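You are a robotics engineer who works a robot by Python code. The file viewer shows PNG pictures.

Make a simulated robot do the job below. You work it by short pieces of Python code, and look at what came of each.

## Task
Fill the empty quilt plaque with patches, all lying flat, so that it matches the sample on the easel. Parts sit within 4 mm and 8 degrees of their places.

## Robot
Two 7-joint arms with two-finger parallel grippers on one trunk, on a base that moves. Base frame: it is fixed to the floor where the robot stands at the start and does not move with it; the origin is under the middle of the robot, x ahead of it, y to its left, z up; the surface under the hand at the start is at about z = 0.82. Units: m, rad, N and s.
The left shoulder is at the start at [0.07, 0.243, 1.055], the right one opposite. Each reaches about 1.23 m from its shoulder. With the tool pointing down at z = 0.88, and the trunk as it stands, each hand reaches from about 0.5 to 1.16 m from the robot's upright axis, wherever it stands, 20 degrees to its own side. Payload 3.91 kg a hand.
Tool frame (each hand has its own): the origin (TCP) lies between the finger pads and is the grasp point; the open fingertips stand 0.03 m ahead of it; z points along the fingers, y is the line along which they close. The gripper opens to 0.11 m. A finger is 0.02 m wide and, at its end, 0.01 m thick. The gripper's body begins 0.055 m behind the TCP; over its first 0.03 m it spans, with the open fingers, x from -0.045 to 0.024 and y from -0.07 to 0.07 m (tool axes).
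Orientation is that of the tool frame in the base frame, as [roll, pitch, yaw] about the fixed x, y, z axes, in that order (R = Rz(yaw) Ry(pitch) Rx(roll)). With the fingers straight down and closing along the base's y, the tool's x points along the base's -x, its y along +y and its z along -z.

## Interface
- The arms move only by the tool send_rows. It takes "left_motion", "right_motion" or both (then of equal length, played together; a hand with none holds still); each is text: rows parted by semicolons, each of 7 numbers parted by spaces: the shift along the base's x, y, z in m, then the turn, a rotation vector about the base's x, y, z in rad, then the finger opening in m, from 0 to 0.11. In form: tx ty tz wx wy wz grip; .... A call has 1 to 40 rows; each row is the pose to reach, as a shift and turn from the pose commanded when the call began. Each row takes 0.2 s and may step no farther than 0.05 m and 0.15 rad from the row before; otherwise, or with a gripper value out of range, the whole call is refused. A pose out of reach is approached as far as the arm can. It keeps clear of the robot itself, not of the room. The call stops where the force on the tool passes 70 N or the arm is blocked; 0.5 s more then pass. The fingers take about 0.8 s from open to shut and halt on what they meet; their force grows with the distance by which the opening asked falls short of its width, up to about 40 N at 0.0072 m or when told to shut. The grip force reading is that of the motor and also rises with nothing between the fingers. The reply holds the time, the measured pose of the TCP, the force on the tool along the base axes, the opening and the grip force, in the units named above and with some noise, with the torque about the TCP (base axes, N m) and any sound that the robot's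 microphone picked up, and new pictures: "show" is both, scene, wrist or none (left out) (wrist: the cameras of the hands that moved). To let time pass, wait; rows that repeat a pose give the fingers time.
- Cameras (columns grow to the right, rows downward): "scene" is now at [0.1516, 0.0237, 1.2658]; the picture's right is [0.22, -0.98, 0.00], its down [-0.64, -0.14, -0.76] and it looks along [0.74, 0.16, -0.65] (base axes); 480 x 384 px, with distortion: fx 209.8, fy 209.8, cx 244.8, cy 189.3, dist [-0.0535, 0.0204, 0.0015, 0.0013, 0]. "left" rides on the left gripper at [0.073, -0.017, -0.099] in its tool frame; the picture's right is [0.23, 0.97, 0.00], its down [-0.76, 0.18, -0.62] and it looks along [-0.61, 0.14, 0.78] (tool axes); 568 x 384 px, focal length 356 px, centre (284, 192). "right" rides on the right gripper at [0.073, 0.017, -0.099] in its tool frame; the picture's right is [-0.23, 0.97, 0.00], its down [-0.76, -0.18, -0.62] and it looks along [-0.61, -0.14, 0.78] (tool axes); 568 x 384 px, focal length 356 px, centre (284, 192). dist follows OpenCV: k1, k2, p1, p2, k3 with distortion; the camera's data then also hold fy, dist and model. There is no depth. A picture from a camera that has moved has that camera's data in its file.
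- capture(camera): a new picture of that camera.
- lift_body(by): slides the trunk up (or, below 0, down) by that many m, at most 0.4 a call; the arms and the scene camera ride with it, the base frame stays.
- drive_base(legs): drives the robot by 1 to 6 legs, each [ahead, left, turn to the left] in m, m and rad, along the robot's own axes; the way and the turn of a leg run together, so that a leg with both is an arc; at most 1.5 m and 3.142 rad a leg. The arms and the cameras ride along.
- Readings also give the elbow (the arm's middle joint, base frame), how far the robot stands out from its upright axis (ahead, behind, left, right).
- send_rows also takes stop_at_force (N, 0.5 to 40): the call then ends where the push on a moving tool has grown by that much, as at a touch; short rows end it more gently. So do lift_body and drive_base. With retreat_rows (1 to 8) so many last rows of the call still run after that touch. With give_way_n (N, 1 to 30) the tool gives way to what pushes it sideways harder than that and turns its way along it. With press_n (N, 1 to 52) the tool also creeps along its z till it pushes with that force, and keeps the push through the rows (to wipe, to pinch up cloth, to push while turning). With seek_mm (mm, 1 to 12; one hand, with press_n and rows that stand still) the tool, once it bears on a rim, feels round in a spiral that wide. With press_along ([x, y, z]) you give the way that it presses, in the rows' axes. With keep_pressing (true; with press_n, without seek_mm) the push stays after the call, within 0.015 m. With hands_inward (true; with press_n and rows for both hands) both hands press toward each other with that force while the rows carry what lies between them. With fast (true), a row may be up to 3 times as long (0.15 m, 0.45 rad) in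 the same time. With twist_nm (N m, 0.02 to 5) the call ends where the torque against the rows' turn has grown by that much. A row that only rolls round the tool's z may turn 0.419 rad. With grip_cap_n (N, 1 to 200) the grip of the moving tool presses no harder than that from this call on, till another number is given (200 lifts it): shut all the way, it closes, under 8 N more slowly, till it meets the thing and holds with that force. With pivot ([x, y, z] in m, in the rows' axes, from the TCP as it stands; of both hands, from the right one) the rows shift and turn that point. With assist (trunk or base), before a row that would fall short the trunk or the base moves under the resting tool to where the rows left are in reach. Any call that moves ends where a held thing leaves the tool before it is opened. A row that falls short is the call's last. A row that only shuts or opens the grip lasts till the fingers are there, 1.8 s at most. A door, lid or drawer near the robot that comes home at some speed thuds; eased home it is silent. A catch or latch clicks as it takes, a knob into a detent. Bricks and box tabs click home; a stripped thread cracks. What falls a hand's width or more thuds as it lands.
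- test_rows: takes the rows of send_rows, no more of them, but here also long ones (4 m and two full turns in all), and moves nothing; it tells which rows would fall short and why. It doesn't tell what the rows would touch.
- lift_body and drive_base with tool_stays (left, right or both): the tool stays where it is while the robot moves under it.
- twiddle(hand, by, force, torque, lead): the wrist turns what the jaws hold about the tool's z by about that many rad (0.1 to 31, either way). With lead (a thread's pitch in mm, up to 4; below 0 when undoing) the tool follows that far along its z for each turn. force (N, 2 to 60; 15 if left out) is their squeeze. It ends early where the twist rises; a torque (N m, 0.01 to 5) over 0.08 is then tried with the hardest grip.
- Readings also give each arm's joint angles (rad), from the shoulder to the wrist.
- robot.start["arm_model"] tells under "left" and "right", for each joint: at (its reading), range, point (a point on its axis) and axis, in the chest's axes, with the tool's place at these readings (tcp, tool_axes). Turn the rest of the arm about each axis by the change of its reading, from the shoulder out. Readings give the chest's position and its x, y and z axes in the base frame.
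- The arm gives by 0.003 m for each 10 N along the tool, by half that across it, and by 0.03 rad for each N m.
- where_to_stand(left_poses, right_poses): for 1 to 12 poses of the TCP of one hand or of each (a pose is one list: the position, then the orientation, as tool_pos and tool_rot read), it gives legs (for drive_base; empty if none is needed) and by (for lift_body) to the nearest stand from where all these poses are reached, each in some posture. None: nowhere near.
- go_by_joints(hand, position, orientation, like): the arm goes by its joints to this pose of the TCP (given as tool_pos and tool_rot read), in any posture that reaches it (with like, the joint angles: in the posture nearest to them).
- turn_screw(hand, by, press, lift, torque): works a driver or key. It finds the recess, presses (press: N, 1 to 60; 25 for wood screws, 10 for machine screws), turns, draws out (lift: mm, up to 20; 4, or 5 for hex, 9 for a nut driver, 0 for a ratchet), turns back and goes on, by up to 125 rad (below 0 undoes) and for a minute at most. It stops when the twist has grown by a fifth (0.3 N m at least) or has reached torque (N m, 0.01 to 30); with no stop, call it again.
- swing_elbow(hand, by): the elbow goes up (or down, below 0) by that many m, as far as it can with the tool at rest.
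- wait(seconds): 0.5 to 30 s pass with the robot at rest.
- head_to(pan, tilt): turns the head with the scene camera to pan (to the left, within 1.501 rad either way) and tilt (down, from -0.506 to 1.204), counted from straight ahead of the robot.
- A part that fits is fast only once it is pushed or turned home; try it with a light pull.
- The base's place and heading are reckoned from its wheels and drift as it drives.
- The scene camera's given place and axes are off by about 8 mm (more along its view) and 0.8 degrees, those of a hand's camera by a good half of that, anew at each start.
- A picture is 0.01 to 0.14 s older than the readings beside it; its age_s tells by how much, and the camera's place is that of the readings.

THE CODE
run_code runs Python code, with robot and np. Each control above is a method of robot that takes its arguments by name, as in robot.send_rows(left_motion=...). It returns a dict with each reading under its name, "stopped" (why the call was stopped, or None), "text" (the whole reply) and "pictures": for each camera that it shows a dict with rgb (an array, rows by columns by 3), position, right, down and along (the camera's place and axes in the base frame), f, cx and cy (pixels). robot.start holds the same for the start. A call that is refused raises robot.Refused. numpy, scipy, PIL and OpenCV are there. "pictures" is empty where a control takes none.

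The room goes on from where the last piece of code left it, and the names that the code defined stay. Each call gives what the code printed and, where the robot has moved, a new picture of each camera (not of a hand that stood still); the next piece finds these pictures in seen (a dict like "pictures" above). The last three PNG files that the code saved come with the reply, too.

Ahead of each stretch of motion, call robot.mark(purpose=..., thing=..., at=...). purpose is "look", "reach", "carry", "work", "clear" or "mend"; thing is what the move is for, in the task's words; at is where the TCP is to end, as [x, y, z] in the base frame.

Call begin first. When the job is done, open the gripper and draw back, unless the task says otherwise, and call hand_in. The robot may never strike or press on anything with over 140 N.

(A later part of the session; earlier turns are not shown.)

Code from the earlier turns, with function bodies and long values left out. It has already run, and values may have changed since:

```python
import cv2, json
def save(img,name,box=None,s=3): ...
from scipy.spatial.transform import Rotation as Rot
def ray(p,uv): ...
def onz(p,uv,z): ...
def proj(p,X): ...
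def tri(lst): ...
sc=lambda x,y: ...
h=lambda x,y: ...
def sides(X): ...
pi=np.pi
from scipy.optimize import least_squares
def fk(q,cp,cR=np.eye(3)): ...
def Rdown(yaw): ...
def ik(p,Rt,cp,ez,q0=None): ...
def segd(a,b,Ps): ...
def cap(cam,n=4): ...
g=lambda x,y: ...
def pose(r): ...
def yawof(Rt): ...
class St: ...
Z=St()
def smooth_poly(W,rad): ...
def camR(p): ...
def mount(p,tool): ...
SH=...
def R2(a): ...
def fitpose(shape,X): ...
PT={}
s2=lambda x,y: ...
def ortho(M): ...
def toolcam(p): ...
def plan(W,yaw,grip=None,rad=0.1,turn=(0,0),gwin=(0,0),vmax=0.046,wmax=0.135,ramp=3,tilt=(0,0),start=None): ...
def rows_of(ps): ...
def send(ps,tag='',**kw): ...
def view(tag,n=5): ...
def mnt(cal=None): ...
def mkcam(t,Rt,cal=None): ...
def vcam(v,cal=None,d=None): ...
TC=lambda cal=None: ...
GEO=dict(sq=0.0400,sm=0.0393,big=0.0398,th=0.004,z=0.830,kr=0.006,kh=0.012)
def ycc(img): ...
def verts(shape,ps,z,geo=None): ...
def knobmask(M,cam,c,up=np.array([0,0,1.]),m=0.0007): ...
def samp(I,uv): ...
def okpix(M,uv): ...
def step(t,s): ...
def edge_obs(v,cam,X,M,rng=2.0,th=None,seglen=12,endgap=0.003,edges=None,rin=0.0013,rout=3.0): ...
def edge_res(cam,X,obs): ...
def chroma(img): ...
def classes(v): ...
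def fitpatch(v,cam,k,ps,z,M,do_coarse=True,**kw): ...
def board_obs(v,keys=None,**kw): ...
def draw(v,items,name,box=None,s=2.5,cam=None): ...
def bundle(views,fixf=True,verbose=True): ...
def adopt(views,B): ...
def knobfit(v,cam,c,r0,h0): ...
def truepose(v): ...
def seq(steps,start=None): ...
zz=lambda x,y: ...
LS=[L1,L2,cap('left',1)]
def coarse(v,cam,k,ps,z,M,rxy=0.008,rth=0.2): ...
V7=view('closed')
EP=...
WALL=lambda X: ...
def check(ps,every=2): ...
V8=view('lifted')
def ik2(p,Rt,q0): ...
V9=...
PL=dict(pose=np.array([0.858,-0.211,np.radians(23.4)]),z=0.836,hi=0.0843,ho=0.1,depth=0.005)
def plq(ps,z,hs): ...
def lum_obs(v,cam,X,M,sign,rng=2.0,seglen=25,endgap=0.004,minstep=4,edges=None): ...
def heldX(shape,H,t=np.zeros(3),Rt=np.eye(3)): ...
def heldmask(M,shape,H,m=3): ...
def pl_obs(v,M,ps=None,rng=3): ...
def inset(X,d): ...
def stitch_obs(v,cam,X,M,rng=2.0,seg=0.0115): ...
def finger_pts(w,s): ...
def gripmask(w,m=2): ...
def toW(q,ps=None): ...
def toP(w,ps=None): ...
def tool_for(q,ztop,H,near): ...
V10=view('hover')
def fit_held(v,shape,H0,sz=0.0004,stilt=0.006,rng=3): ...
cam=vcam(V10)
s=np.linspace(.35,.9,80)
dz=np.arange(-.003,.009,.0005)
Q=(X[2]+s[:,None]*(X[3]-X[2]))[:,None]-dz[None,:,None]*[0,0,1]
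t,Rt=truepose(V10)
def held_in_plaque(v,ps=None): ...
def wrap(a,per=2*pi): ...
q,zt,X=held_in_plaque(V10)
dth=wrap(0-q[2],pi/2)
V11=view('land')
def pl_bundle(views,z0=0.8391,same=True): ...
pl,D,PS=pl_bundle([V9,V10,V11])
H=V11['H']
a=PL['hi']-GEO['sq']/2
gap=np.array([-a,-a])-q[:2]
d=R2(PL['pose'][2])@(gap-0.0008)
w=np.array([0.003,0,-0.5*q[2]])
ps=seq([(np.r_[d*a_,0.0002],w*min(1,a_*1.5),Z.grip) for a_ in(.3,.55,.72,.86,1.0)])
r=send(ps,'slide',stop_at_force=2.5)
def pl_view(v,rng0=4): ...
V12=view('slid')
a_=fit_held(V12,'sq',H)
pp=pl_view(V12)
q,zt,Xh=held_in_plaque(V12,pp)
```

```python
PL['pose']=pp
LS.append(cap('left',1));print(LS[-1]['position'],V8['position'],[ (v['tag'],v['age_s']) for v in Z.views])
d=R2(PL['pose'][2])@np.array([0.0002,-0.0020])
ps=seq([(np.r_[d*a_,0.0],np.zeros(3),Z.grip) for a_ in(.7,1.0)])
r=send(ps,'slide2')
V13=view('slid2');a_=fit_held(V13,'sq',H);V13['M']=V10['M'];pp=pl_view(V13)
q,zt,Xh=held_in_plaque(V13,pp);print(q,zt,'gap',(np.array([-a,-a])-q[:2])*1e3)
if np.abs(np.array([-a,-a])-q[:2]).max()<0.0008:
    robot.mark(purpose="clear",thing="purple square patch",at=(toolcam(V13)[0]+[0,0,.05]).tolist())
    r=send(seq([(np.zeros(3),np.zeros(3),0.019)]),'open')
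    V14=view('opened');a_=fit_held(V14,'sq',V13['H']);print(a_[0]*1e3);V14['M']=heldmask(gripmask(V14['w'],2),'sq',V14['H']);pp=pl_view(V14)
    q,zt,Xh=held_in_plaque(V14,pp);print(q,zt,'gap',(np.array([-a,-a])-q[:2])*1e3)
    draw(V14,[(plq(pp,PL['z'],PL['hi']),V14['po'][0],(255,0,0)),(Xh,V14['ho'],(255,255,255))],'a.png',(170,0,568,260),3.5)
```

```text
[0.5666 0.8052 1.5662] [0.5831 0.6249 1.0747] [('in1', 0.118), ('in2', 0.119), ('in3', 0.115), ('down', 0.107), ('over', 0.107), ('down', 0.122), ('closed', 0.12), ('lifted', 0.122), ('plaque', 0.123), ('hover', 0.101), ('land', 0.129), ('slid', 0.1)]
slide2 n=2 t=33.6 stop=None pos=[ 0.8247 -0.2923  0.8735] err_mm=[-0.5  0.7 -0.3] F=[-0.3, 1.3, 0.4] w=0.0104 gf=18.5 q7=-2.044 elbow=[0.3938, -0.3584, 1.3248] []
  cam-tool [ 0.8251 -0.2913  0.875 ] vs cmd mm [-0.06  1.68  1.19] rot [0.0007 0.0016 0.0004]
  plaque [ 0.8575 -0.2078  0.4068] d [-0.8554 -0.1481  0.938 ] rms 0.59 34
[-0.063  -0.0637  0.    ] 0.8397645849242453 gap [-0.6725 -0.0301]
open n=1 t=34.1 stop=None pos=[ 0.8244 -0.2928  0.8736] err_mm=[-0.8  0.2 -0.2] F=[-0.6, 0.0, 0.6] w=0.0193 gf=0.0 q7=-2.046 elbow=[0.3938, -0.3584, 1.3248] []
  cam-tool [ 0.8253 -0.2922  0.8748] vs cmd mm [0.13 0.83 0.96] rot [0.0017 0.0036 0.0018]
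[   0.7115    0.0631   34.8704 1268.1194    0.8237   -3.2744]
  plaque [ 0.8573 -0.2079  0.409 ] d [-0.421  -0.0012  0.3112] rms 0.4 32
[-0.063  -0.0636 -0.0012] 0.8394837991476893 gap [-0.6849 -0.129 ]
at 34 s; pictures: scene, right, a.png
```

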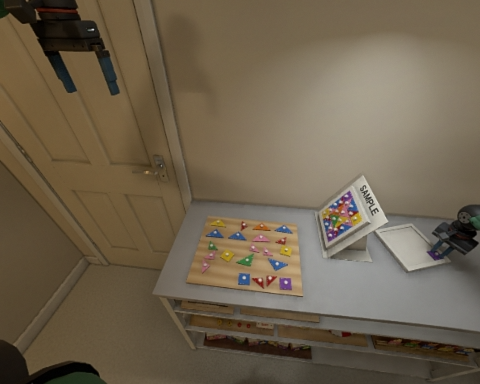

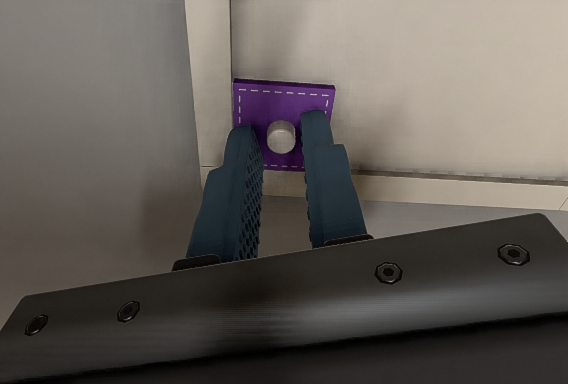

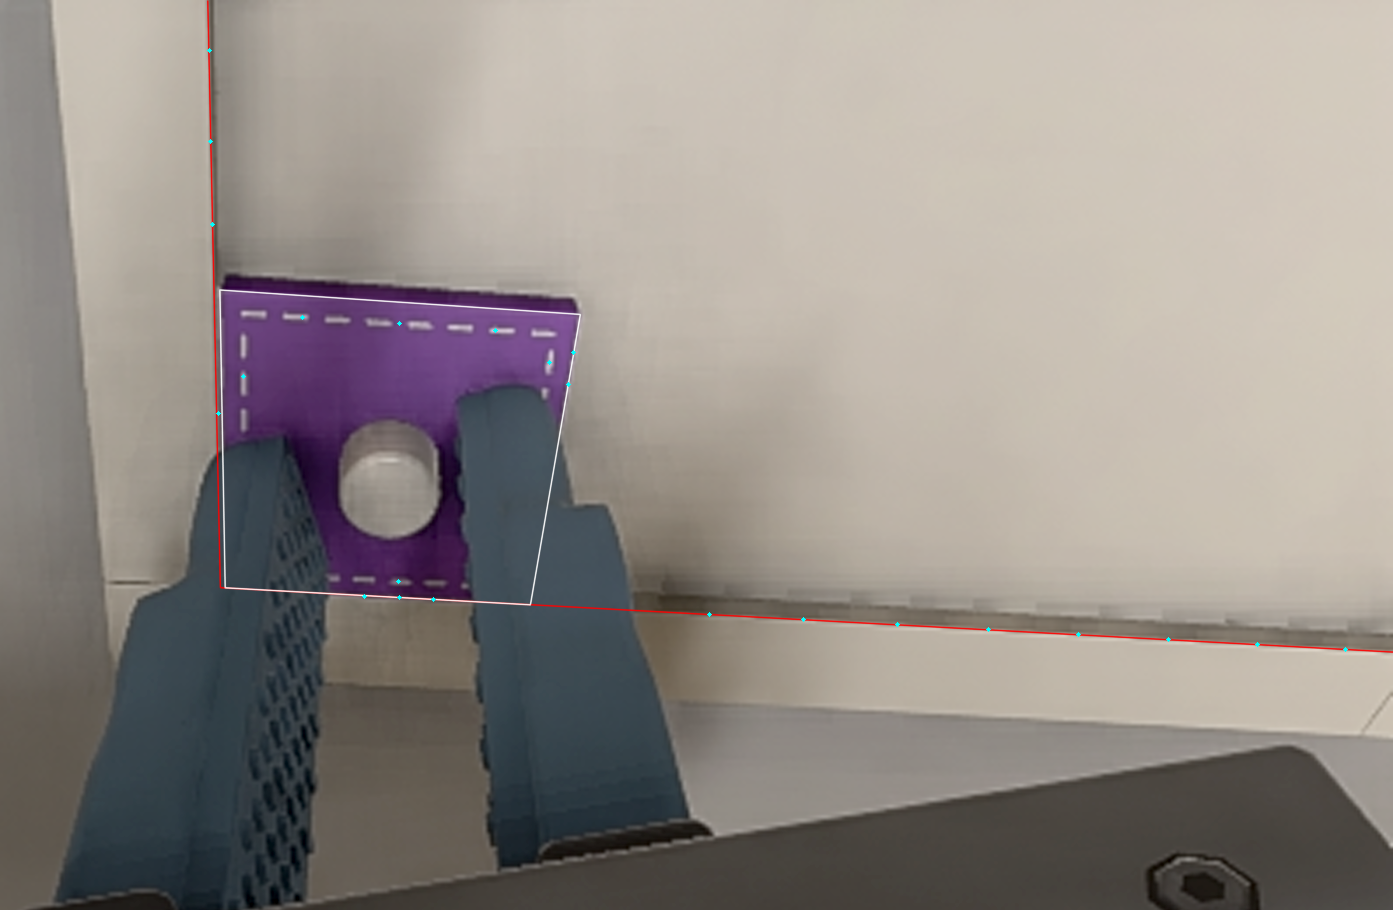

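```python
OPEN,SHUT=0.022,0.008;PITCH=0.04173;GDZ=0.0342
PLACED={'u1':dict(shape='sq',q=q.copy(),slot='BR')};PT['u1']['gone']=True;PL['pose']=pp
NAME=dict(u='purple square',y='yellow square',B='blue triangle',p='small pink triangle',r='small red triangle',P='big pink triangle',Y='yellow triangle',G='green triangle',O='orange triangle')
def slot(shape,uv):
    Q=np.array([((v_-2)*PITCH,-(u_-2)*PITCH) for u_,v_ in uv]);c=Q.mean(0)
    return dict(shape=shape,q=np.r_[c,0 if shape=='sq' else np.arctan2(*(Q[0]-c)[::-1])],Q=Q)
SL=dict(TL=slot('sq',[(0,3),(1,3),(1,4),(0,4)]),TR=slot('sq',[(3,3),(4,3),(4,4),(3,4)]),BL=slot('sq',[(0,0),(1,0),(1,1),(0,1)]),BR=slot('sq',[(3,0),(4,0),(4,1),(3,1)]),
 bT=slot('big',[(2,3),(1,4),(3,4)]),bB=slot('big',[(2,1),(1,0),(3,0)]),bL=slot('big',[(1,2),(0,1),(0,3)]),bR=slot('big',[(3,2),(4,1),(4,3)]),
 pT=slot('sm',[(1,3),(2,3),(1,4)]),rT=slot('sm',[(3,3),(2,3),(3,4)]),pR=slot('sm',[(3,3),(3,2),(4,3)]),rR=slot('sm',[(3,1),(3,2),(4,1)]),
 pB=slot('sm',[(3,1),(2,1),(3,0)]),rB=slot('sm',[(1,1),(2,1),(1,0)]),pL=slot('sm',[(1,1),(1,2),(0,1)]),rL=slot('sm',[(1,3),(1,2),(0,3)]),
 cT=slot('big',[(2,2),(1,3),(3,3)]),cR=slot('big',[(2,2),(3,3),(3,1)]),cB=slot('big',[(2,2),(1,1),(3,1)]),cL=slot('big',[(2,2),(1,1),(1,3)]))
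for k,s_ in SL.items():
    if s_['shape']=='sm':e=(s_['Q'][2]-s_['Q'][0])/PITCH+(s_['Q'][2]-s_['Q'][1])/PITCH/np.sqrt(2)
    else:e=s_['q'][:2]
    s_['dir']=e/np.linalg.norm(e)
def poly(shape,q):return verts(shape,np.array(q),0)[:,:2]
def normals(Q):
    E=np.roll(Q,-1,0)-Q;E/=np.linalg.norm(E,axis=1,keepdims=True);return np.c_[E[:,1],-E[:,0]]
def clear(shape,q,D,skip=()):
    """clearance of the patch at q shifted by D to each wall and placed patch"""
    A=poly(shape,q);o={}
    for nm,n in(('wT',(1,0)),('wB',(-1,0)),('wL',(0,1)),('wR',(0,-1))):o[nm]=PL['hi']-(A@n).max()-D@np.array(n,float)
    for k,pc in PLACED.items():
        if k in skip:continue
        Bq=poly(pc['shape'],pc['q']);Ns=np.r_[normals(A),-normals(Bq)]
        o[k]=np.max((Bq@Ns.T).min(0)-(A@Ns.T).max(0)-D@Ns.T,axis=1)
    return o
GRID=np.stack(np.meshgrid(*[np.arange(-.007,.00701,.0001)]*2),-1).reshape(-1,2)
def targets(sl,th=0,m=0.0025):
    s_=SL[sl];q0=s_['q']+[0,0,th];C=np.array(list(clear(s_['shape'],q0,GRID).values()));dr=s_['dir'];lat=np.abs(GRID@[dr[1],-dr[0]])
    obj=GRID@dr-(3 if s_['shape']=='big' else 0.05)*lat-30*np.maximum(-C,0).sum(0)-30*np.maximum(np.linalg.norm(GRID,axis=1)-0.0026,0)
    hm=GRID[obj.argmax()]
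    ld=GRID[(-(np.maximum(m-C,0)**2).sum(0)-0.01*((GRID-hm)**2).sum(1)).argmax()]
    return q0+np.r_[hm,0],q0+np.r_[ld,0]
def gaps(shape,q,lim=0.005,skip=()):return {k:round(float(c[0])*1e3,2) for k,c in clear(shape,q,np.zeros((1,2)),skip).items() if c[0]<lim}
def plan2(W,yaw,rad,turn,vmax=0.047,wmax=0.135):
    p0,R0,g0=Z.cp,Z.cR,Z.grip;y0=Z.yaw+wrap(yawof(R0)-Z.yaw)
    C,s=smooth_poly([p0]+list(W),rad);t=np.clip((s-turn[0])/(s[-1]-turn[0]-turn[1]),0,1);t=0.7*t+0.3*(3*t*t-2*t**3);Y=y0+(yaw-y0)*t
    c=np.r_[0,np.cumsum(np.maximum(np.diff(s)/vmax,np.abs(np.diff(Y))/wmax)+1e-9)];n=int(c[-1])
    while True:
        k=np.arange(n);v=np.minimum(1,np.minimum(((k+1)/4)**1.1,((n-k)/5.5)**1.6))
        if v.sum()>=c[-1]:break
        n+=1
    ev=Rot.from_matrix(R0@Rdown(y0).T).as_rotvec();out=[]
    for x in np.cumsum(v)/v.sum()*c[-1]:
        yy=np.interp(x,c,Y);out.append((np.array([np.interp(x,c,C[:,j]) for j in range(3)]),Rot.from_rotvec(ev*(1-x/c[-1])).as_matrix()@Rdown(yy),g0,yy))
    return out
def handclear(ps):
    m=9
    for p,Rt,_,_ in ps:
        T=lambda a:p+Rt@np.array(a)
        m=min(m,segd(T([0,0,-.1]),T([0,0,-.2]),EP)-0.055,segd(T([-.01,-.05,-.08]),T([-.01,.05,-.08]),EP)-0.04,np.linalg.norm(EP-T([0.085,0.017,-0.11]),axis=1).min()-0.035,np.linalg.norm(EP-T([0,0,.035]),axis=1).min()-0.045)
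    return m
def travel(end,yaw,tag):
    up=Z.cp.copy();up[2]=max(0.935,up[2]+0.02);ab=end.copy();ab[2]=0.935
    for xv in np.arange(0.64,0.44,-0.01):
        ps=plan2([up,np.array([xv,0.02,0.955]),ab,end],yaw,[0.035,0.2,0.03],(0.035,0.025))
        if handclear(ps)>0.045:break
    c=check(ps);tr=robot.test_rows(right_motion=rows_of(ps))['text']
    assert c[:,:6].min()>0.025 and c[:,6:].min()>0.05 and tr.startswith('every') and len(ps)<=40,(tr,xv)
    r=send(ps,tag);assert r['stopped'] is None;return r
def board_fit(v,k,rxy=0.008,rth=0.15):
    v['d']=np.zeros(6);cam=vcam(v);M=gripmask(v['w'],2);shape=PT[k]['shape']
    sc_,ps,vis=coarse(v,cam,k,PT[k]['pose'],GEO['z'],M,rxy,rth)
    assert vis>0.2 and sc_/vis>0.25,('patch not found',sc_,vis)
    x=np.r_[ps,0.]
    for rg in(3,1.5):
        cam=vcam(v,d=np.r_[0,0,x[3],0,0,0]);M2=M.astype(np.uint8);knobmask(M2,cam,np.r_[x[:2],GEO['z']]);M2=M2>0;X=verts(shape,x[:3],GEO['z'])
        so=stitch_obs(v,cam,inset(X,GEO['ins']),M2,rg);eo=edge_obs(v,cam,X,M2,min(rg,2));x0=x.copy()
        def fn(x):
            cam=vcam(v,d=np.r_[0,0,x[3],0,0,0]);X=verts(shape,x[:3],GEO['z'])
            return np.r_[edge_res(cam,inset(X,GEO['ins']),so)/.08,edge_res(cam,X,eo)/.25,x[3]/5e-4,(x[:3]-x0[:3])/[.002,.002,.05]]
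        s=least_squares(fn,x,loss='soft_l1',f_scale=1.5,x_scale=[1e-3,1e-3,.03,1e-3]);x=s.x
    v['d']=np.r_[0,0,x[3],0,0,0];t,Rt=truepose(v);Hh=np.r_[Rt.T@(np.r_[x[:2],GEO['z']]-t),wrap(x[2]-yawof(Rt)),0,0]
    print(f"  {k}: moved {np.round((x[:3]-PT[k]['pose'])*[1e3,1e3,57.3],1)} dz {x[3]*1e3:.2f} n={len(so)}+{len(eo)} rms {s.fun.std():.2f} in tool {np.round(Hh[:3]*1e3,2)}")
    assert len(so)+len(eo)>=5
    PT[k]['pose']=x[:3].copy();v['bf']=(k,x[:3],so+eo);return x[:3],Hh
def go_pick(k,yaw):
    tgt=np.r_[PT[k]['pose'][:2],GEO['z']+GDZ]
    robot.mark(purpose="reach",thing=NAME[k[0]]+" patch",at=tgt.tolist())
    travel(tgt+[0,0,0.019]-Z.offB,yaw,'to '+k);return view('hover '+k)
def lower_pick(k,v):
    x,Hh=board_fit(v,k);t,Rt=truepose(v);d=np.r_[x[:2],GEO['z']+GDZ]-t
    Z.offB=0.6*Z.offB+0.4*(t-Z.cp)
    ps=seq([(np.r_[d[:2]*a,d[2]*b],np.zeros(3),Z.grip) for a,b in[(.6,.26),(1,.52),(1,.78),(1,1)]])
    r=send(ps,'down',stop_at_force=5);v=view('down '+k);assert r['stopped'] is None
    x,Hh=board_fit(v,k,0.004,0.06);assert abs(Hh[0])<0.004 and abs(Hh[1])<0.0042 and Hh[2]<0.0365;return v,Hh
def grip(k,Hh):
    r=send(seq([(np.zeros(3),np.zeros(3),SHUT)]),'close');v=view('closed '+k);assert 0.009<r['right_width']<0.0125
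    H0=Hh.copy();H0[1]=-0.0002;a=fit_held(v,PT[k]['shape'],H0,rng=4);print('  held',np.round(a[0]*1e3,2),np.round(a[1]*1e3,2),a[2:4],round(a[4],2));Z.H=a[0];Z.k=k;PT[k]['gone']=True;return v
def show_board(v,name='a.png'):
    it=[(heldX(v['hshape'],v['H'],*truepose(v)),v['ho'],(255,255,255))] if 'H' in v else [(verts(PT[v['bf'][0]]['shape'],v['bf'][1],GEO['z']),v['bf'][2],(255,255,255))]
    draw(v,it,name,(140,10,440,240),3)
Z.offB=np.array([0.001,0.003,0.]);Z.offP=np.array([0.0003,-0.0003,0.0007])
v=go_pick('u2',np.radians(-66));board_fit(v,'u2',0.012);show_board(v)
```

```text
clear fore,upper,wrist,body,cam,wall,q4,q7 [0.089 0.214 0.071 0.046 0.07  0.227 0.185 0.94 ] end elbow [ 0.575 -0.182  1.232]
to u2 n=21 t=39.5 stop=None pos=[0.5851 0.2955 0.8826] err_mm=[-0.   2.  -1.8] F=[-0.1, -0.1, 0.5] w=0.0193 gf=0.0 q7=-0.353 elbow=[0.5765, -0.1729, 1.256] []
  cam-tool [0.5854 0.2954 0.8837] vs cmd mm [ 0.32  1.99 -0.65] rot [-0.0034  0.0013  0.0015]
  u2: moved [4.9 3.3 0.1] dz -0.25 n=9+22 rms 0.38 in tool [ 1.78  7.02 52.27]
at 40 s; pictures: scene, right, a.png
```

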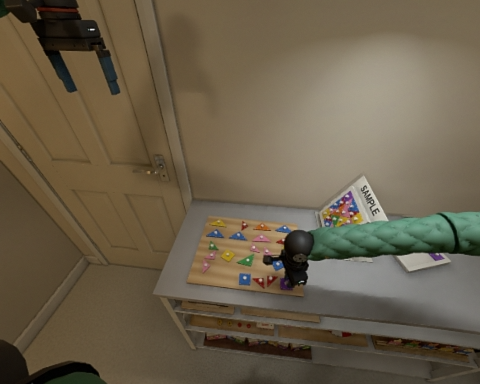

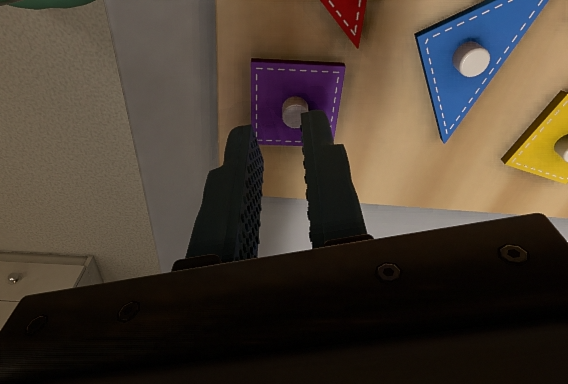

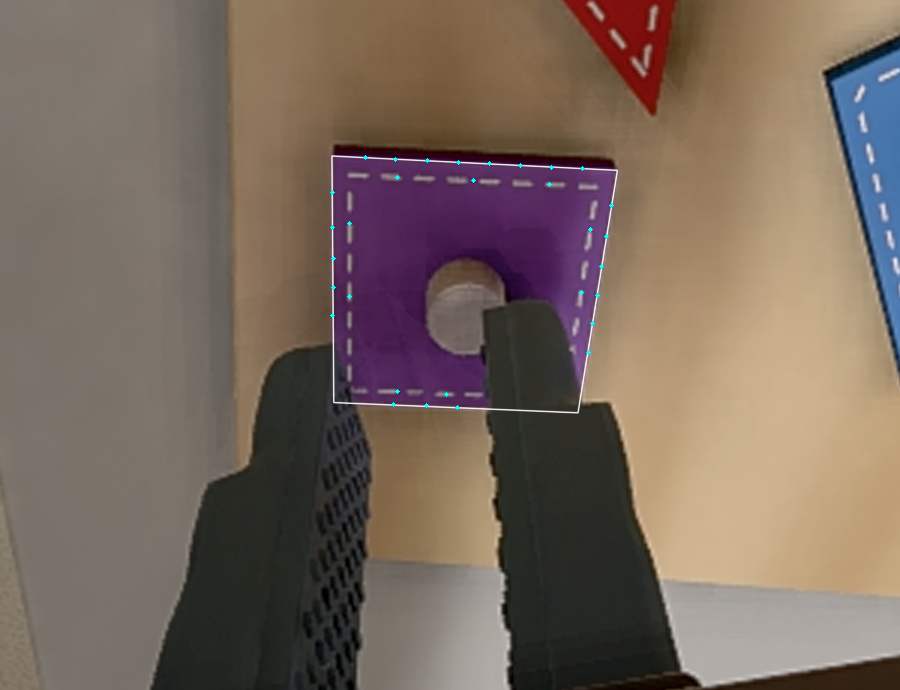

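```python
OPEN=0.0225
def others(v,k):
    cam=vcam(v);M=gripmask(v['w'],3)
    for j in PT:
        if j==k or PT[j].get('gone'):continue
        X=verts(PT[j]['shape'],PT[j]['pose'],GEO['z'])
        if ((X-cam['position'])@cam['along']).min()<0.04 or okpix(M,proj(cam,np.r_[X,X.mean(0)[None]])).sum()<3:continue
        f=fitpatch(v,cam,j,PT[j]['pose'],GEO['z'],M,rxy=0.008,rth=0.08)
        if f and f['rms']<0.5 and len(f['obs'])>=10:
            print('   seen',j,np.round((f['pose']-PT[j]['pose'])*[1e3,1e3,57.3],1),round(f['rms'],2));PT[j]['pose']=f['pose'].copy()
def lower_pick(k,v):
    x,Hh=board_fit(v,k);t,Rt=truepose(v);d=np.r_[x[:2],GEO['z']+GDZ]-t;others(v,k)
    Z.offB=0.6*Z.offB+0.4*(t-Z.cp)
    ps=seq([(np.r_[d[:2]*a,d[2]*b],np.zeros(3),OPEN) for a,b in[(.7,.22),(1,.47),(1,.75),(1,1)]])
    r=send(ps,'down',stop_at_force=5);v=view('down '+k);assert r['stopped'] is None
    x,Hh=board_fit(v,k,0.004,0.06);assert abs(Hh[0])<0.004 and abs(Hh[1])<0.0042 and Hh[2]<0.0365;return v,Hh
ZP=lambda:PL['z']+0.0005
def place_fit(v,held=True,rng0=4,sp=0.0004,verbose=True):
    M=gripmask(v['w'],2);v['d']=np.zeros(6);shape=PT[Z.k]['shape']
    if held:
        a=fit_held(v,shape,Z.H);M=heldmask(M,shape,a[0],2)
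    x=np.r_[PL['pose'],0,0,0];Q={k:p['q'].copy() for k,p in PLACED.items()}
    for it,rg in enumerate((rng0+3,rng0,1.5)):
        cam=vcam(v,d=np.r_[0,0,x[3:6],0]);ps=x[:3];Mk=M.astype(np.uint8);Mp=np.zeros_like(Mk)
        for k,pc in PLACED.items():
            w=toW(Q[k],ps);knobmask(Mk,cam,np.r_[w[:2],ZP()]);X=verts(pc['shape'],w,ZP())
            if ((X-cam['position'])@cam['along']).min()>0.03:cv2.fillConvexPoly(Mp,np.round(proj(cam,inset(X,-0.002))).astype(np.int32),1)
        Mk=Mk>0
        pi_=lum_obs(v,cam,plq(ps,PL['z'],PL['hi']),Mk|(Mp>0),-1,rg);po_=lum_obs(v,cam,plq(ps,PL['z'],PL['ho']),Mk,1,rg)
        so={k:stitch_obs(v,cam,inset(verts(pc['shape'],toW(Q[k],ps),ZP()),GEO['ins']),Mk,min(rg,3)+(it==2)*.5) for k,pc in PLACED.items()} if it or not (pi_ or po_) else {}
        ks=[k for k in so if so[k]]
        def fn(y):
            cam=vcam(v,d=np.r_[0,0,y[3:6],0])
            o=[edge_res(cam,plq(y,PL['z'],PL['hi']),pi_)/.15,edge_res(cam,plq(y,PL['z'],PL['ho']),po_)/.15,y[3:6]/[5e-4,.002,.002],(y[:3]-PL['pose'])/[.002,.002,.01]]
            for j,k in enumerate(ks):
                qk=y[6+3*j:9+3*j];o+=[edge_res(cam,inset(verts(PLACED[k]['shape'],toW(qk,y[:3]),ZP()),GEO['ins']),so[k])/.08,(qk-PLACED[k]['q'])/[sp,sp,sp*25]]
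            return np.concatenate(o)
        s=least_squares(fn,np.r_[x,np.concatenate([Q[k] for k in ks]+[[]])],loss='soft_l1',f_scale=1.5,x_scale=np.r_[1e-3,1e-3,.01,1e-3,.003,.003,[1e-3,1e-3,.03]*len(ks)]);x=s.x[:6]
        for j,k in enumerate(ks):Q[k]=s.x[6+3*j:9+3*j]
    v['d']=np.r_[0,0,x[3:6],0];v['pp']=x[:3].copy();v['po']=(pi_,po_);v['so']=so;v['Q']=Q;v['M']=M
    sd=np.sqrt(np.diag(np.linalg.pinv(s.jac.T@s.jac)))
    mv={k:np.round((Q[k]-PLACED[k]['q'])*[1e3,1e3,57.3],1).tolist() for k in ks if np.abs((Q[k]-PLACED[k]['q'])*[1,1,.03]).max()>0.0003}
    if verbose:print(f"  plaque {np.round((x[:3]-PL['pose'])*1e3,1)} sd {np.round(sd[:4]*1e3,2)} d {np.round(x[3:]*1e3,1)} n {len(pi_)}+{len(po_)}+{sum(map(len,so.values()))} rms {s.fun.std():.2f} shifted {mv}")
    v['rms']=s.fun.std();v['sd_']=sd[:4]
    if held:
        v['hq'],v['hz'],v['hX']=held_in_plaque(v,x[:3])
        if verbose:print('  held',np.round(a[0]*1e3,2),a[2:4],round(a[4],2),'top above flush mm',np.round((v['hX'][:,2]-ZP())*1e3,1))
    return v
def accept(v):
    assert v['rms']<1.6 and v['sd_'][:2].max()<0.0007,'poor fit'
    PL['pose']=v['pp'].copy()
    for k,q_ in v['Q'].items():PLACED[k]['q']=q_.copy()
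    if 'H' in v:Z.H=v['H']
def show_pl(v,name='a.png',box=(60,0,520,260),s=3):
    it=[(plq(v['pp'],PL['z'],PL['hi']),v['po'][0],(255,0,0)),(None,v['po'][1],0)]+[(verts(PLACED[k]['shape'],toW(q_,v['pp']),ZP()),v['so'].get(k),(0,255,0)) for k,q_ in v['Q'].items()]
    if 'hX' in v:it.append((v['hX'],v['ho'],(255,255,255)))
    draw(v,it,name,box,s)
def go_place(k,sl,near):
    shape=PT[k]['shape'];th=0
    if shape=='sq':th=np.round((near+Z.H[3]-PL['pose'][2])/(pi/2))*pi/2
    Z.sl,Z.th=sl,th;hm,ld=targets(sl,th)
    tp,yw=tool_for(ld,ZP()+0.009,Z.H,near);print('  home',hm*[1e3,1e3,57.3],gaps(shape,hm),'land',gaps(shape,ld),'yaw',np.degrees(yw).round(1))
    robot.mark(purpose="carry",thing=NAME[k[0]]+" patch",at=(tp-[0,0,.009]).tolist())
    r=travel(tp-Z.offP,yw,'carry '+k);assert r['right_width']>0.009
    v=view('hover '+sl);Z.offP=0.6*Z.offP+0.4*(toolcam(v)[0]-Z.cp);place_fit(v);print('  gaps',gaps(shape,v['hq']),'angle off',round(wrap(v['hq'][2]-hm[2]),4));return v
def step_to(v,q,ztop,prof,tag,**kw):
    d=R2(PL['pose'][2])@(q[:2]-v['hq'][:2]);dth=wrap(q[2]-v['hq'][2]);dz=ztop-v['hz']
    X=v['hX'];n=np.cross(X[1]-X[0],X[2]-X[1]);n/=np.linalg.norm(n);w=np.r_[0.5*np.cross(n,[0,0,1])[:2],dth]
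    t,Rt=truepose(v);arm=X.mean(0)-t;d3=np.r_[d,dz]-np.cross(w,arm)
    print('  move',np.round(d3*1e3,2),np.round(w,4));assert np.linalg.norm(d)<0.012 and abs(dth)<0.1
    r=send(seq([(np.r_[d3[:2]*a,d3[2]*b],w*a,Z.grip) for a,b in prof]),tag,**kw)
    v2=view(tag+' '+Z.sl)
    if r['stopped']:Z.cp=toolcam(v2)[0]-Z.offP
    place_fit(v2);print('  gaps',gaps(PT[Z.k]['shape'],v2['hq']),'angle off',round(wrap(v2['hq'][2]-q[2]),4));return v2
def land(v):
    accept(v);hm,ld=targets(Z.sl,Z.th)
    return step_to(v,ld,ZP()+0.0003,[(.75,.1),(1,.25),(1,.45),(1,.7),(1,.9),(1,1)],'land',stop_at_force=3)
def slide(v,over=0.0006):
    accept(v);assert v['hz']-ZP()<0.0025,'not down';hm,ld=targets(Z.sl,Z.th);q=hm+np.r_[SL[Z.sl]['dir']*over,0]
    robot.mark(purpose="work",thing=NAME[Z.k[0]]+" patch (slide home)",at=(truepose(v)[0]+np.r_[R2(PL['pose'][2])@(q[:2]-v['hq'][:2]),0]).tolist())
    return step_to(v,q,ZP()+0.0001,[(.45,.6),(.8,1),(1,1)],'slide')
def release(v):
    accept(v);assert abs(v['hz']-ZP())<0.002
    robot.mark(purpose="clear",thing=NAME[Z.k[0]]+" patch",at=(truepose(v)[0]+[0,0,.05]).tolist())
    send(seq([(np.zeros(3),np.zeros(3),OPEN)]),'open');PLACED[Z.k]=dict(shape=PT[Z.k]['shape'],q=v['hq'].copy(),slot=Z.sl)
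    v2=view('opened '+Z.sl);place_fit(v2,held=False);accept(v2);q=PLACED[Z.k]['q']
    print('  placed',Z.k,'off nominal mm',np.round((q[:2]-SL[Z.sl]['q'][:2])*1e3,2),'deg',np.degrees(wrap(q[2]-SL[Z.sl]['q'][2]-Z.th)).round(2),gaps(PT[Z.k]['shape'],q,skip=(Z.k,)));return v2
v,Hh=lower_pick('u2',v);v=grip('u2',Hh);show_board(v,'b.png')
v=go_place('u2','TL',np.radians(-50));show_pl(v)
```

```text
u2: moved [-0.  0.  0.] dz -0.26 n=9+22 rms 0.37 in tool [ 1.79  7.02 52.27]
   seen B1 [-0.   0.8 -0. ] 0.1
   seen y2 [-4.2  1.1  0.1] 0.02
down n=4 t=40.7 stop=None pos=[0.5907 0.2997 0.8652] err_mm=[-0.   1.9 -1.1] F=[-0.6, -0.5, -0.2] w=0.0224 gf=0.0 q7=-0.363 elbow=[0.577, -0.1683, 1.2436] []
  cam-tool [0.5907 0.2994 0.8658] vs cmd mm [-0.06  1.62 -0.54] rot [-0.0051  0.0016  0.0023]
  u2: moved [-0.4  0.1  0. ] dz 1.00 n=6+16 rms 0.62 in tool [ 0.54  0.33 35.57]
close n=1 t=41.5 stop=None pos=[0.5915 0.2984 0.8655] err_mm=[ 0.8  0.6 -0.8] F=[-0.1, -1.2, 0.3] w=0.0102 gf=19.4 q7=-0.36 elbow=[0.5765, -0.1678, 1.2446] []
  cam-tool [0.592  0.2973 0.8649] vs cmd mm [ 1.26 -0.46 -1.36] rot [-0.0037 -0.0047  0.001 ]
  held [   0.88   -0.24   34.24 1293.14    0.37    3.04] [0.07 0.03 0.13 2.87 5.35 2.87] (6, 9) 0.79
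  home [63.695 63.695  0.   ] {'wT': 0.02, 'wL': 0.02} land {'wT': 2.52, 'wL': 2.52} yaw -50.7
  clear fore,upper,wrist,body,cam,wall,q4,q7 [ 0.042  0.214  0.017  0.025 -0.006  0.14   0.066  1.208] end elbow [ 0.45  -0.308  1.231]
Traceback (most recent call last):
  File "code36", line 90, in <module>
    v=go_place('u2','TL',np.radians(-50));show_pl(v)
  File "code36", line 65, in go_place
    r=travel(tp-Z.offP,yw,'carry '+k);assert r['right_width']>0.009
  File "code35", line 61, in travel
    assert c[:,:6].min()>0.025 and c[:,6:].min()>0.05 and tr.startswith('every') and len(ps)<=40,(tr,xv)
           ^^^^^^^^^^^^^^^^^^^^^^^^^^^^^^^^^^^^^^^^^^^^^^^^^^^^^^^^^^^^^^^^^^^^^^^^^^^^^^^^^^^^^
AssertionError: ('every row is in reach', np.float64(0.44999999999999984))
at 42 s; pictures: scene, right, b.png
```

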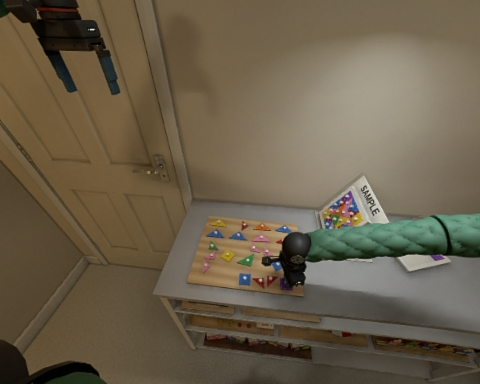

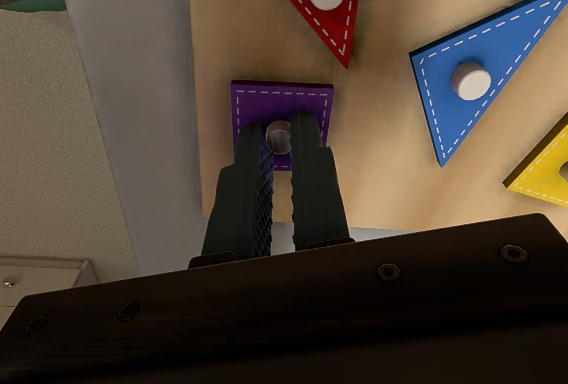

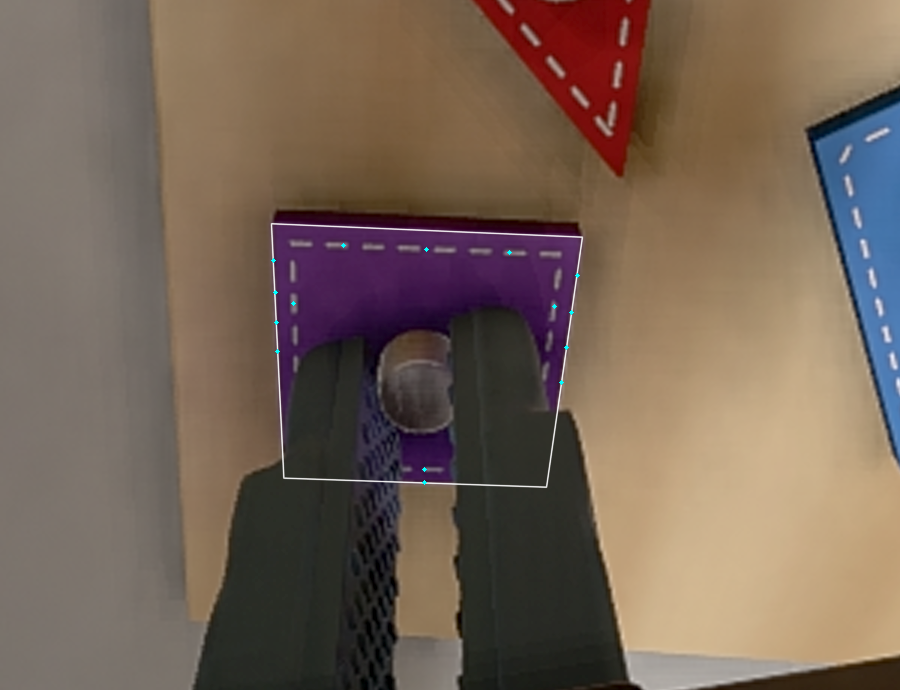

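```python
for v_ in Z.views[-3:]:
    cam=vcam(v_,d=np.zeros(6));f=fitpatch(v_,cam,'B1',PT['B1']['pose'],GEO['z'],gripmask(v_['w'],3),rxy=0.004,rth=0.05);print(v_['tag'],f['pose'],proj(cam,np.r_[f['pose'][:2],GEO['z']]),proj(cam,np.r_[PT['B1']['pose'][:2],GEO['z']]))
def travel(end,yaw,tag):
    up=Z.cp.copy();up[2]=max(0.935,up[2]+0.02);ab=end.copy();ab[2]=0.935;back=end[1]>0;cands=[]
    yb=max(end[1],up[1]);xb=end[0] if back else up[0]
    for xv in np.arange(0.66,0.53,-0.02):
        for y2 in(-0.04,-0.09,-0.14,-0.19,-0.24):
            for y1 in([None,0.16] if xb>0.64 else [None]):
                vi=[np.array([xv,y2,0.95])]+([np.array([xv-0.01,y1,0.95])] if y1 else [])
                if not back:vi=vi[::-1]
                W=[up]+vi+[ab,end];cands.append((smooth_poly([Z.cp]+W,[0.035]+[0.2]*len(vi)+[0.03])[1][-1],W,len(vi)))
    cands.sort(key=lambda c:c[0])
    for L_,W,nv in cands:
        ps=plan2(W,yaw,[0.035]+[0.2]*nv+[0.03],(0.035,0.025))
        if handclear(ps)>0.042:break
    c=check(ps);tr=robot.test_rows(right_motion=rows_of(ps))['text']
    assert c[:,:6].min()>0.025 and c[:,6:].min()>0.05 and tr.startswith('every') and len(ps)<=40,(tr,W)
    print('  via',[w[:2] for w in W[1:-2]],round(L_,2))
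    r=send(ps,tag);assert r['stopped'] is None;return r
v=go_place('u2','TL',np.radians(-50));show_pl(v)
```

```text
hover u2 [0.6615 0.3368 3.0082] [[472.7031  57.8975]] [[472.4774  57.6784]]
down u2 [0.66   0.3392 2.9849] [[474.0035  74.5087]] [[474.1833  80.7672]]
closed u2 [0.6612 0.3374 2.9782] [[473.9829  73.8506]] [[473.6537  75.1928]]
  home [63.695 63.695  0.   ] {'wT': 0.02, 'wL': 0.02} land {'wT': 2.52, 'wL': 2.52} yaw -50.7
  clear fore,upper,wrist,body,cam,wall,q4,q7 [0.086 0.215 0.086 0.084 0.033 0.14  0.202 1.208] end elbow [ 0.45  -0.308  1.231]
  via [array([ 0.54, -0.24])] 0.9
carry u2 n=24 t=46.7 stop=None pos=[ 0.8898 -0.1264  0.8812] err_mm=[ 0.3  1.3 -1. ] F=[-0.1, -0.8, 0.1] w=0.0102 gf=19.3 q7=-1.768 elbow=[0.4786, -0.2964, 1.3208] []
  cam-tool [ 0.8893 -0.1248  0.882 ] vs cmd mm [-0.27  2.9  -0.22] rot [-0.0001  0.0027 -0.0005]
  plaque [ 0.1  0.8 -3. ] sd [0.12 0.04 0.53 0.2 ] d [0.1 1.4 0.8] n 12+23+5 rms 1.09 shifted {'u1': [0.2, 0.5, 0.0]}
  held [   0.92   -0.23   34.21 1292.85    2.06    2.63] (6, 7) 0.45 top above flush mm [8.2 8.4 8.2 8. ]
  gaps {'wT': 2.4, 'wL': -0.32} angle off 0.0023
at 47 s; pictures: scene, right, a.png
```

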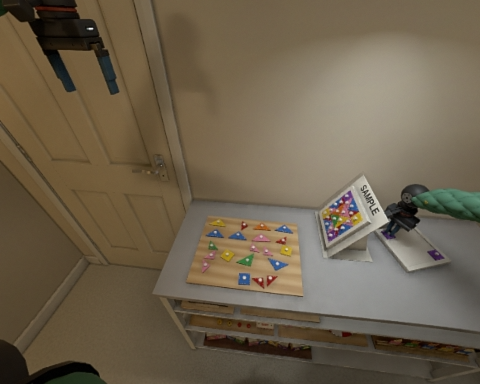

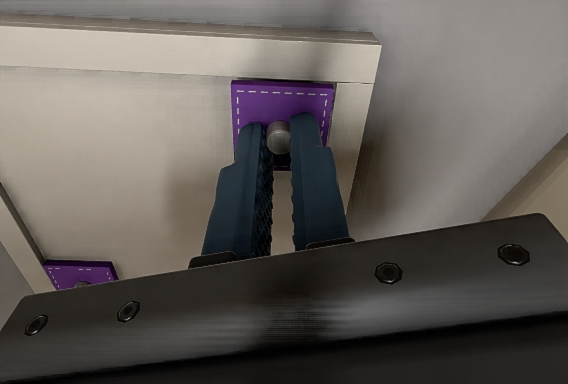

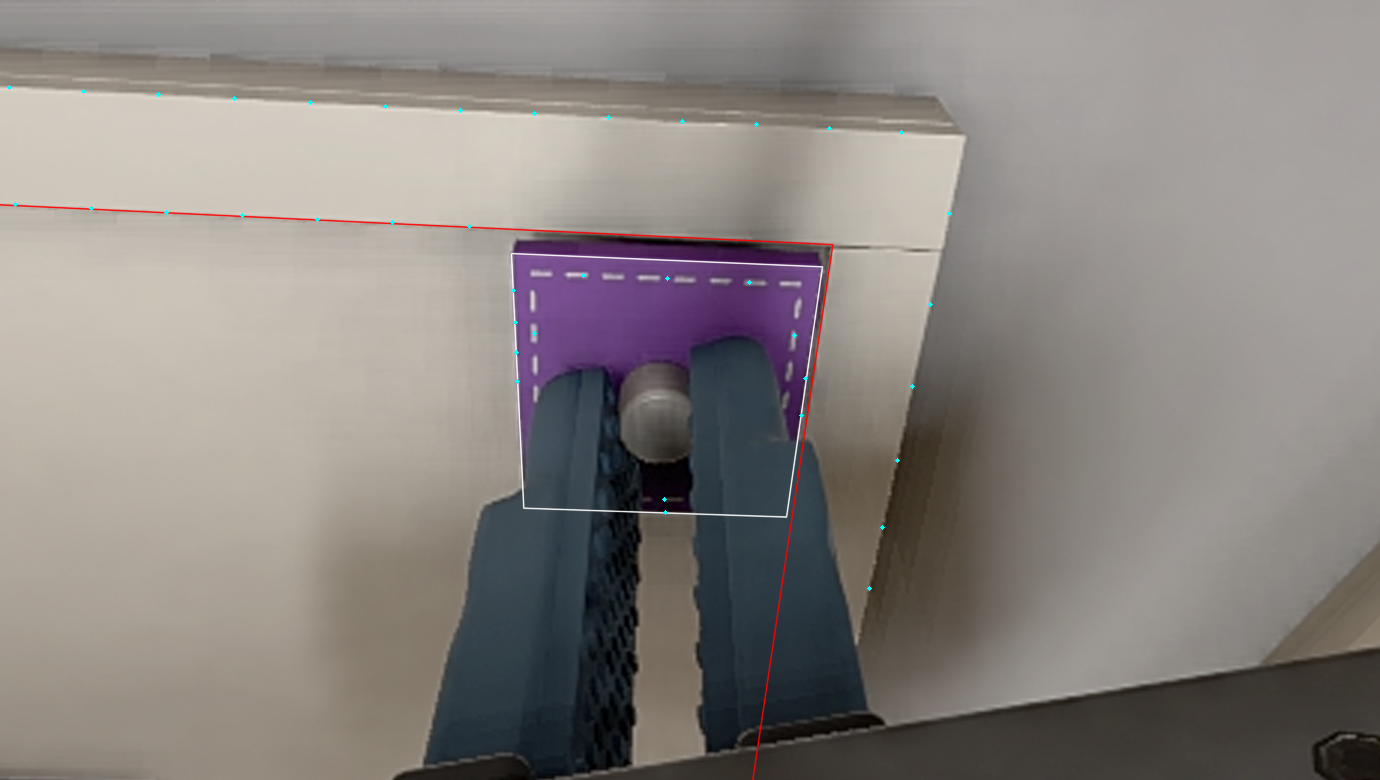

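```python
Z.cmdPL=[]
def note_cmd(v):
    t,Rt=truepose(v);Z.cmdPL.append(np.r_[v['pp'][:2]+(v['cmd'][0]-t)[:2],(v['cmd'][0]-t)[2]]);print('  plaque in cmd',Z.cmdPL[-1]*1e3)
for v_ in (V10,):
    v_['pp']=np.array([0.858,-0.2076,0.408]);note_cmd(v_)
note_cmd(v)
v=land(v);note_cmd(v);show_pl(v,'b.png')
v=slide(v);note_cmd(v);show_pl(v)
```

```text
plaque in cmd [ 857.0674 -204.937    -0.055 ]
  plaque in cmd [ 857.6371 -210.0426    0.0995]
  move [ 0.92 -2.56 -7.93] [-0.001  -0.0034 -0.0023]
land n=6 t=48.1 stop=None pos=[ 0.8903 -0.1291  0.8743] err_mm=[-0.2  1.1 -0. ] F=[-0.6, -0.6, 0.2] w=0.0102 gf=18.8 q7=-1.775 elbow=[0.4747, -0.2982, 1.3153] []
  cam-tool [ 0.891  -0.1295  0.8753] vs cmd mm [0.55 0.69 0.94] rot [-0.0003 -0.0016  0.0001]
  plaque [ 0.7 -1.  -1.4] sd [0.14 0.04 0.52 0.28] d [0.5 8.1 1.2] n 11+23+4 rms 1.15 shifted {}
  held [   0.93   -0.22   34.2  1293.12    2.3     2.98] (6, 9) 0.28 top above flush mm [2.1 2.  1.7 1.8]
  gaps {'wT': 2.75, 'wL': 3.4} angle off 0.0022
  plaque in cmd [ 857.5538 -208.8057   -1.4831]
  move [ 1.43  4.93 -1.8 ] [-0.0039  0.0001 -0.0022]
slide n=3 t=49.0 stop=None pos=[ 0.8912 -0.1256  0.8725] err_mm=[-0.7 -0.3 -0. ] F=[0.1, -1.3, 3.0] w=0.0102 gf=19.1 q7=-1.751 elbow=[0.4835, -0.2957, 1.3171] []
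  cam-tool [ 0.8919 -0.1245  0.8739] vs cmd mm [-0.02  0.79  1.42] rot [-0.0037 -0.0043 -0.0051]
  plaque [0.4 1.4 2.1] sd [0.14 0.03 0.59 0.3 ] d [0.6 6.7 1.4] n 11+22+2 rms 1.02 shifted {}
  held [   1.13   -0.09   33.74 1298.13   -7.95    8.8 ] (6, 10) 1.71 top above flush mm [1.5 1.  0.8 1.2]
  gaps {'wT': 0.76, 'wL': 0.42} angle off -0.0023
  plaque in cmd [ 858.5611 -207.5209   -2.0464]
at 49 s; pictures: scene, right, b.png, a.png
```

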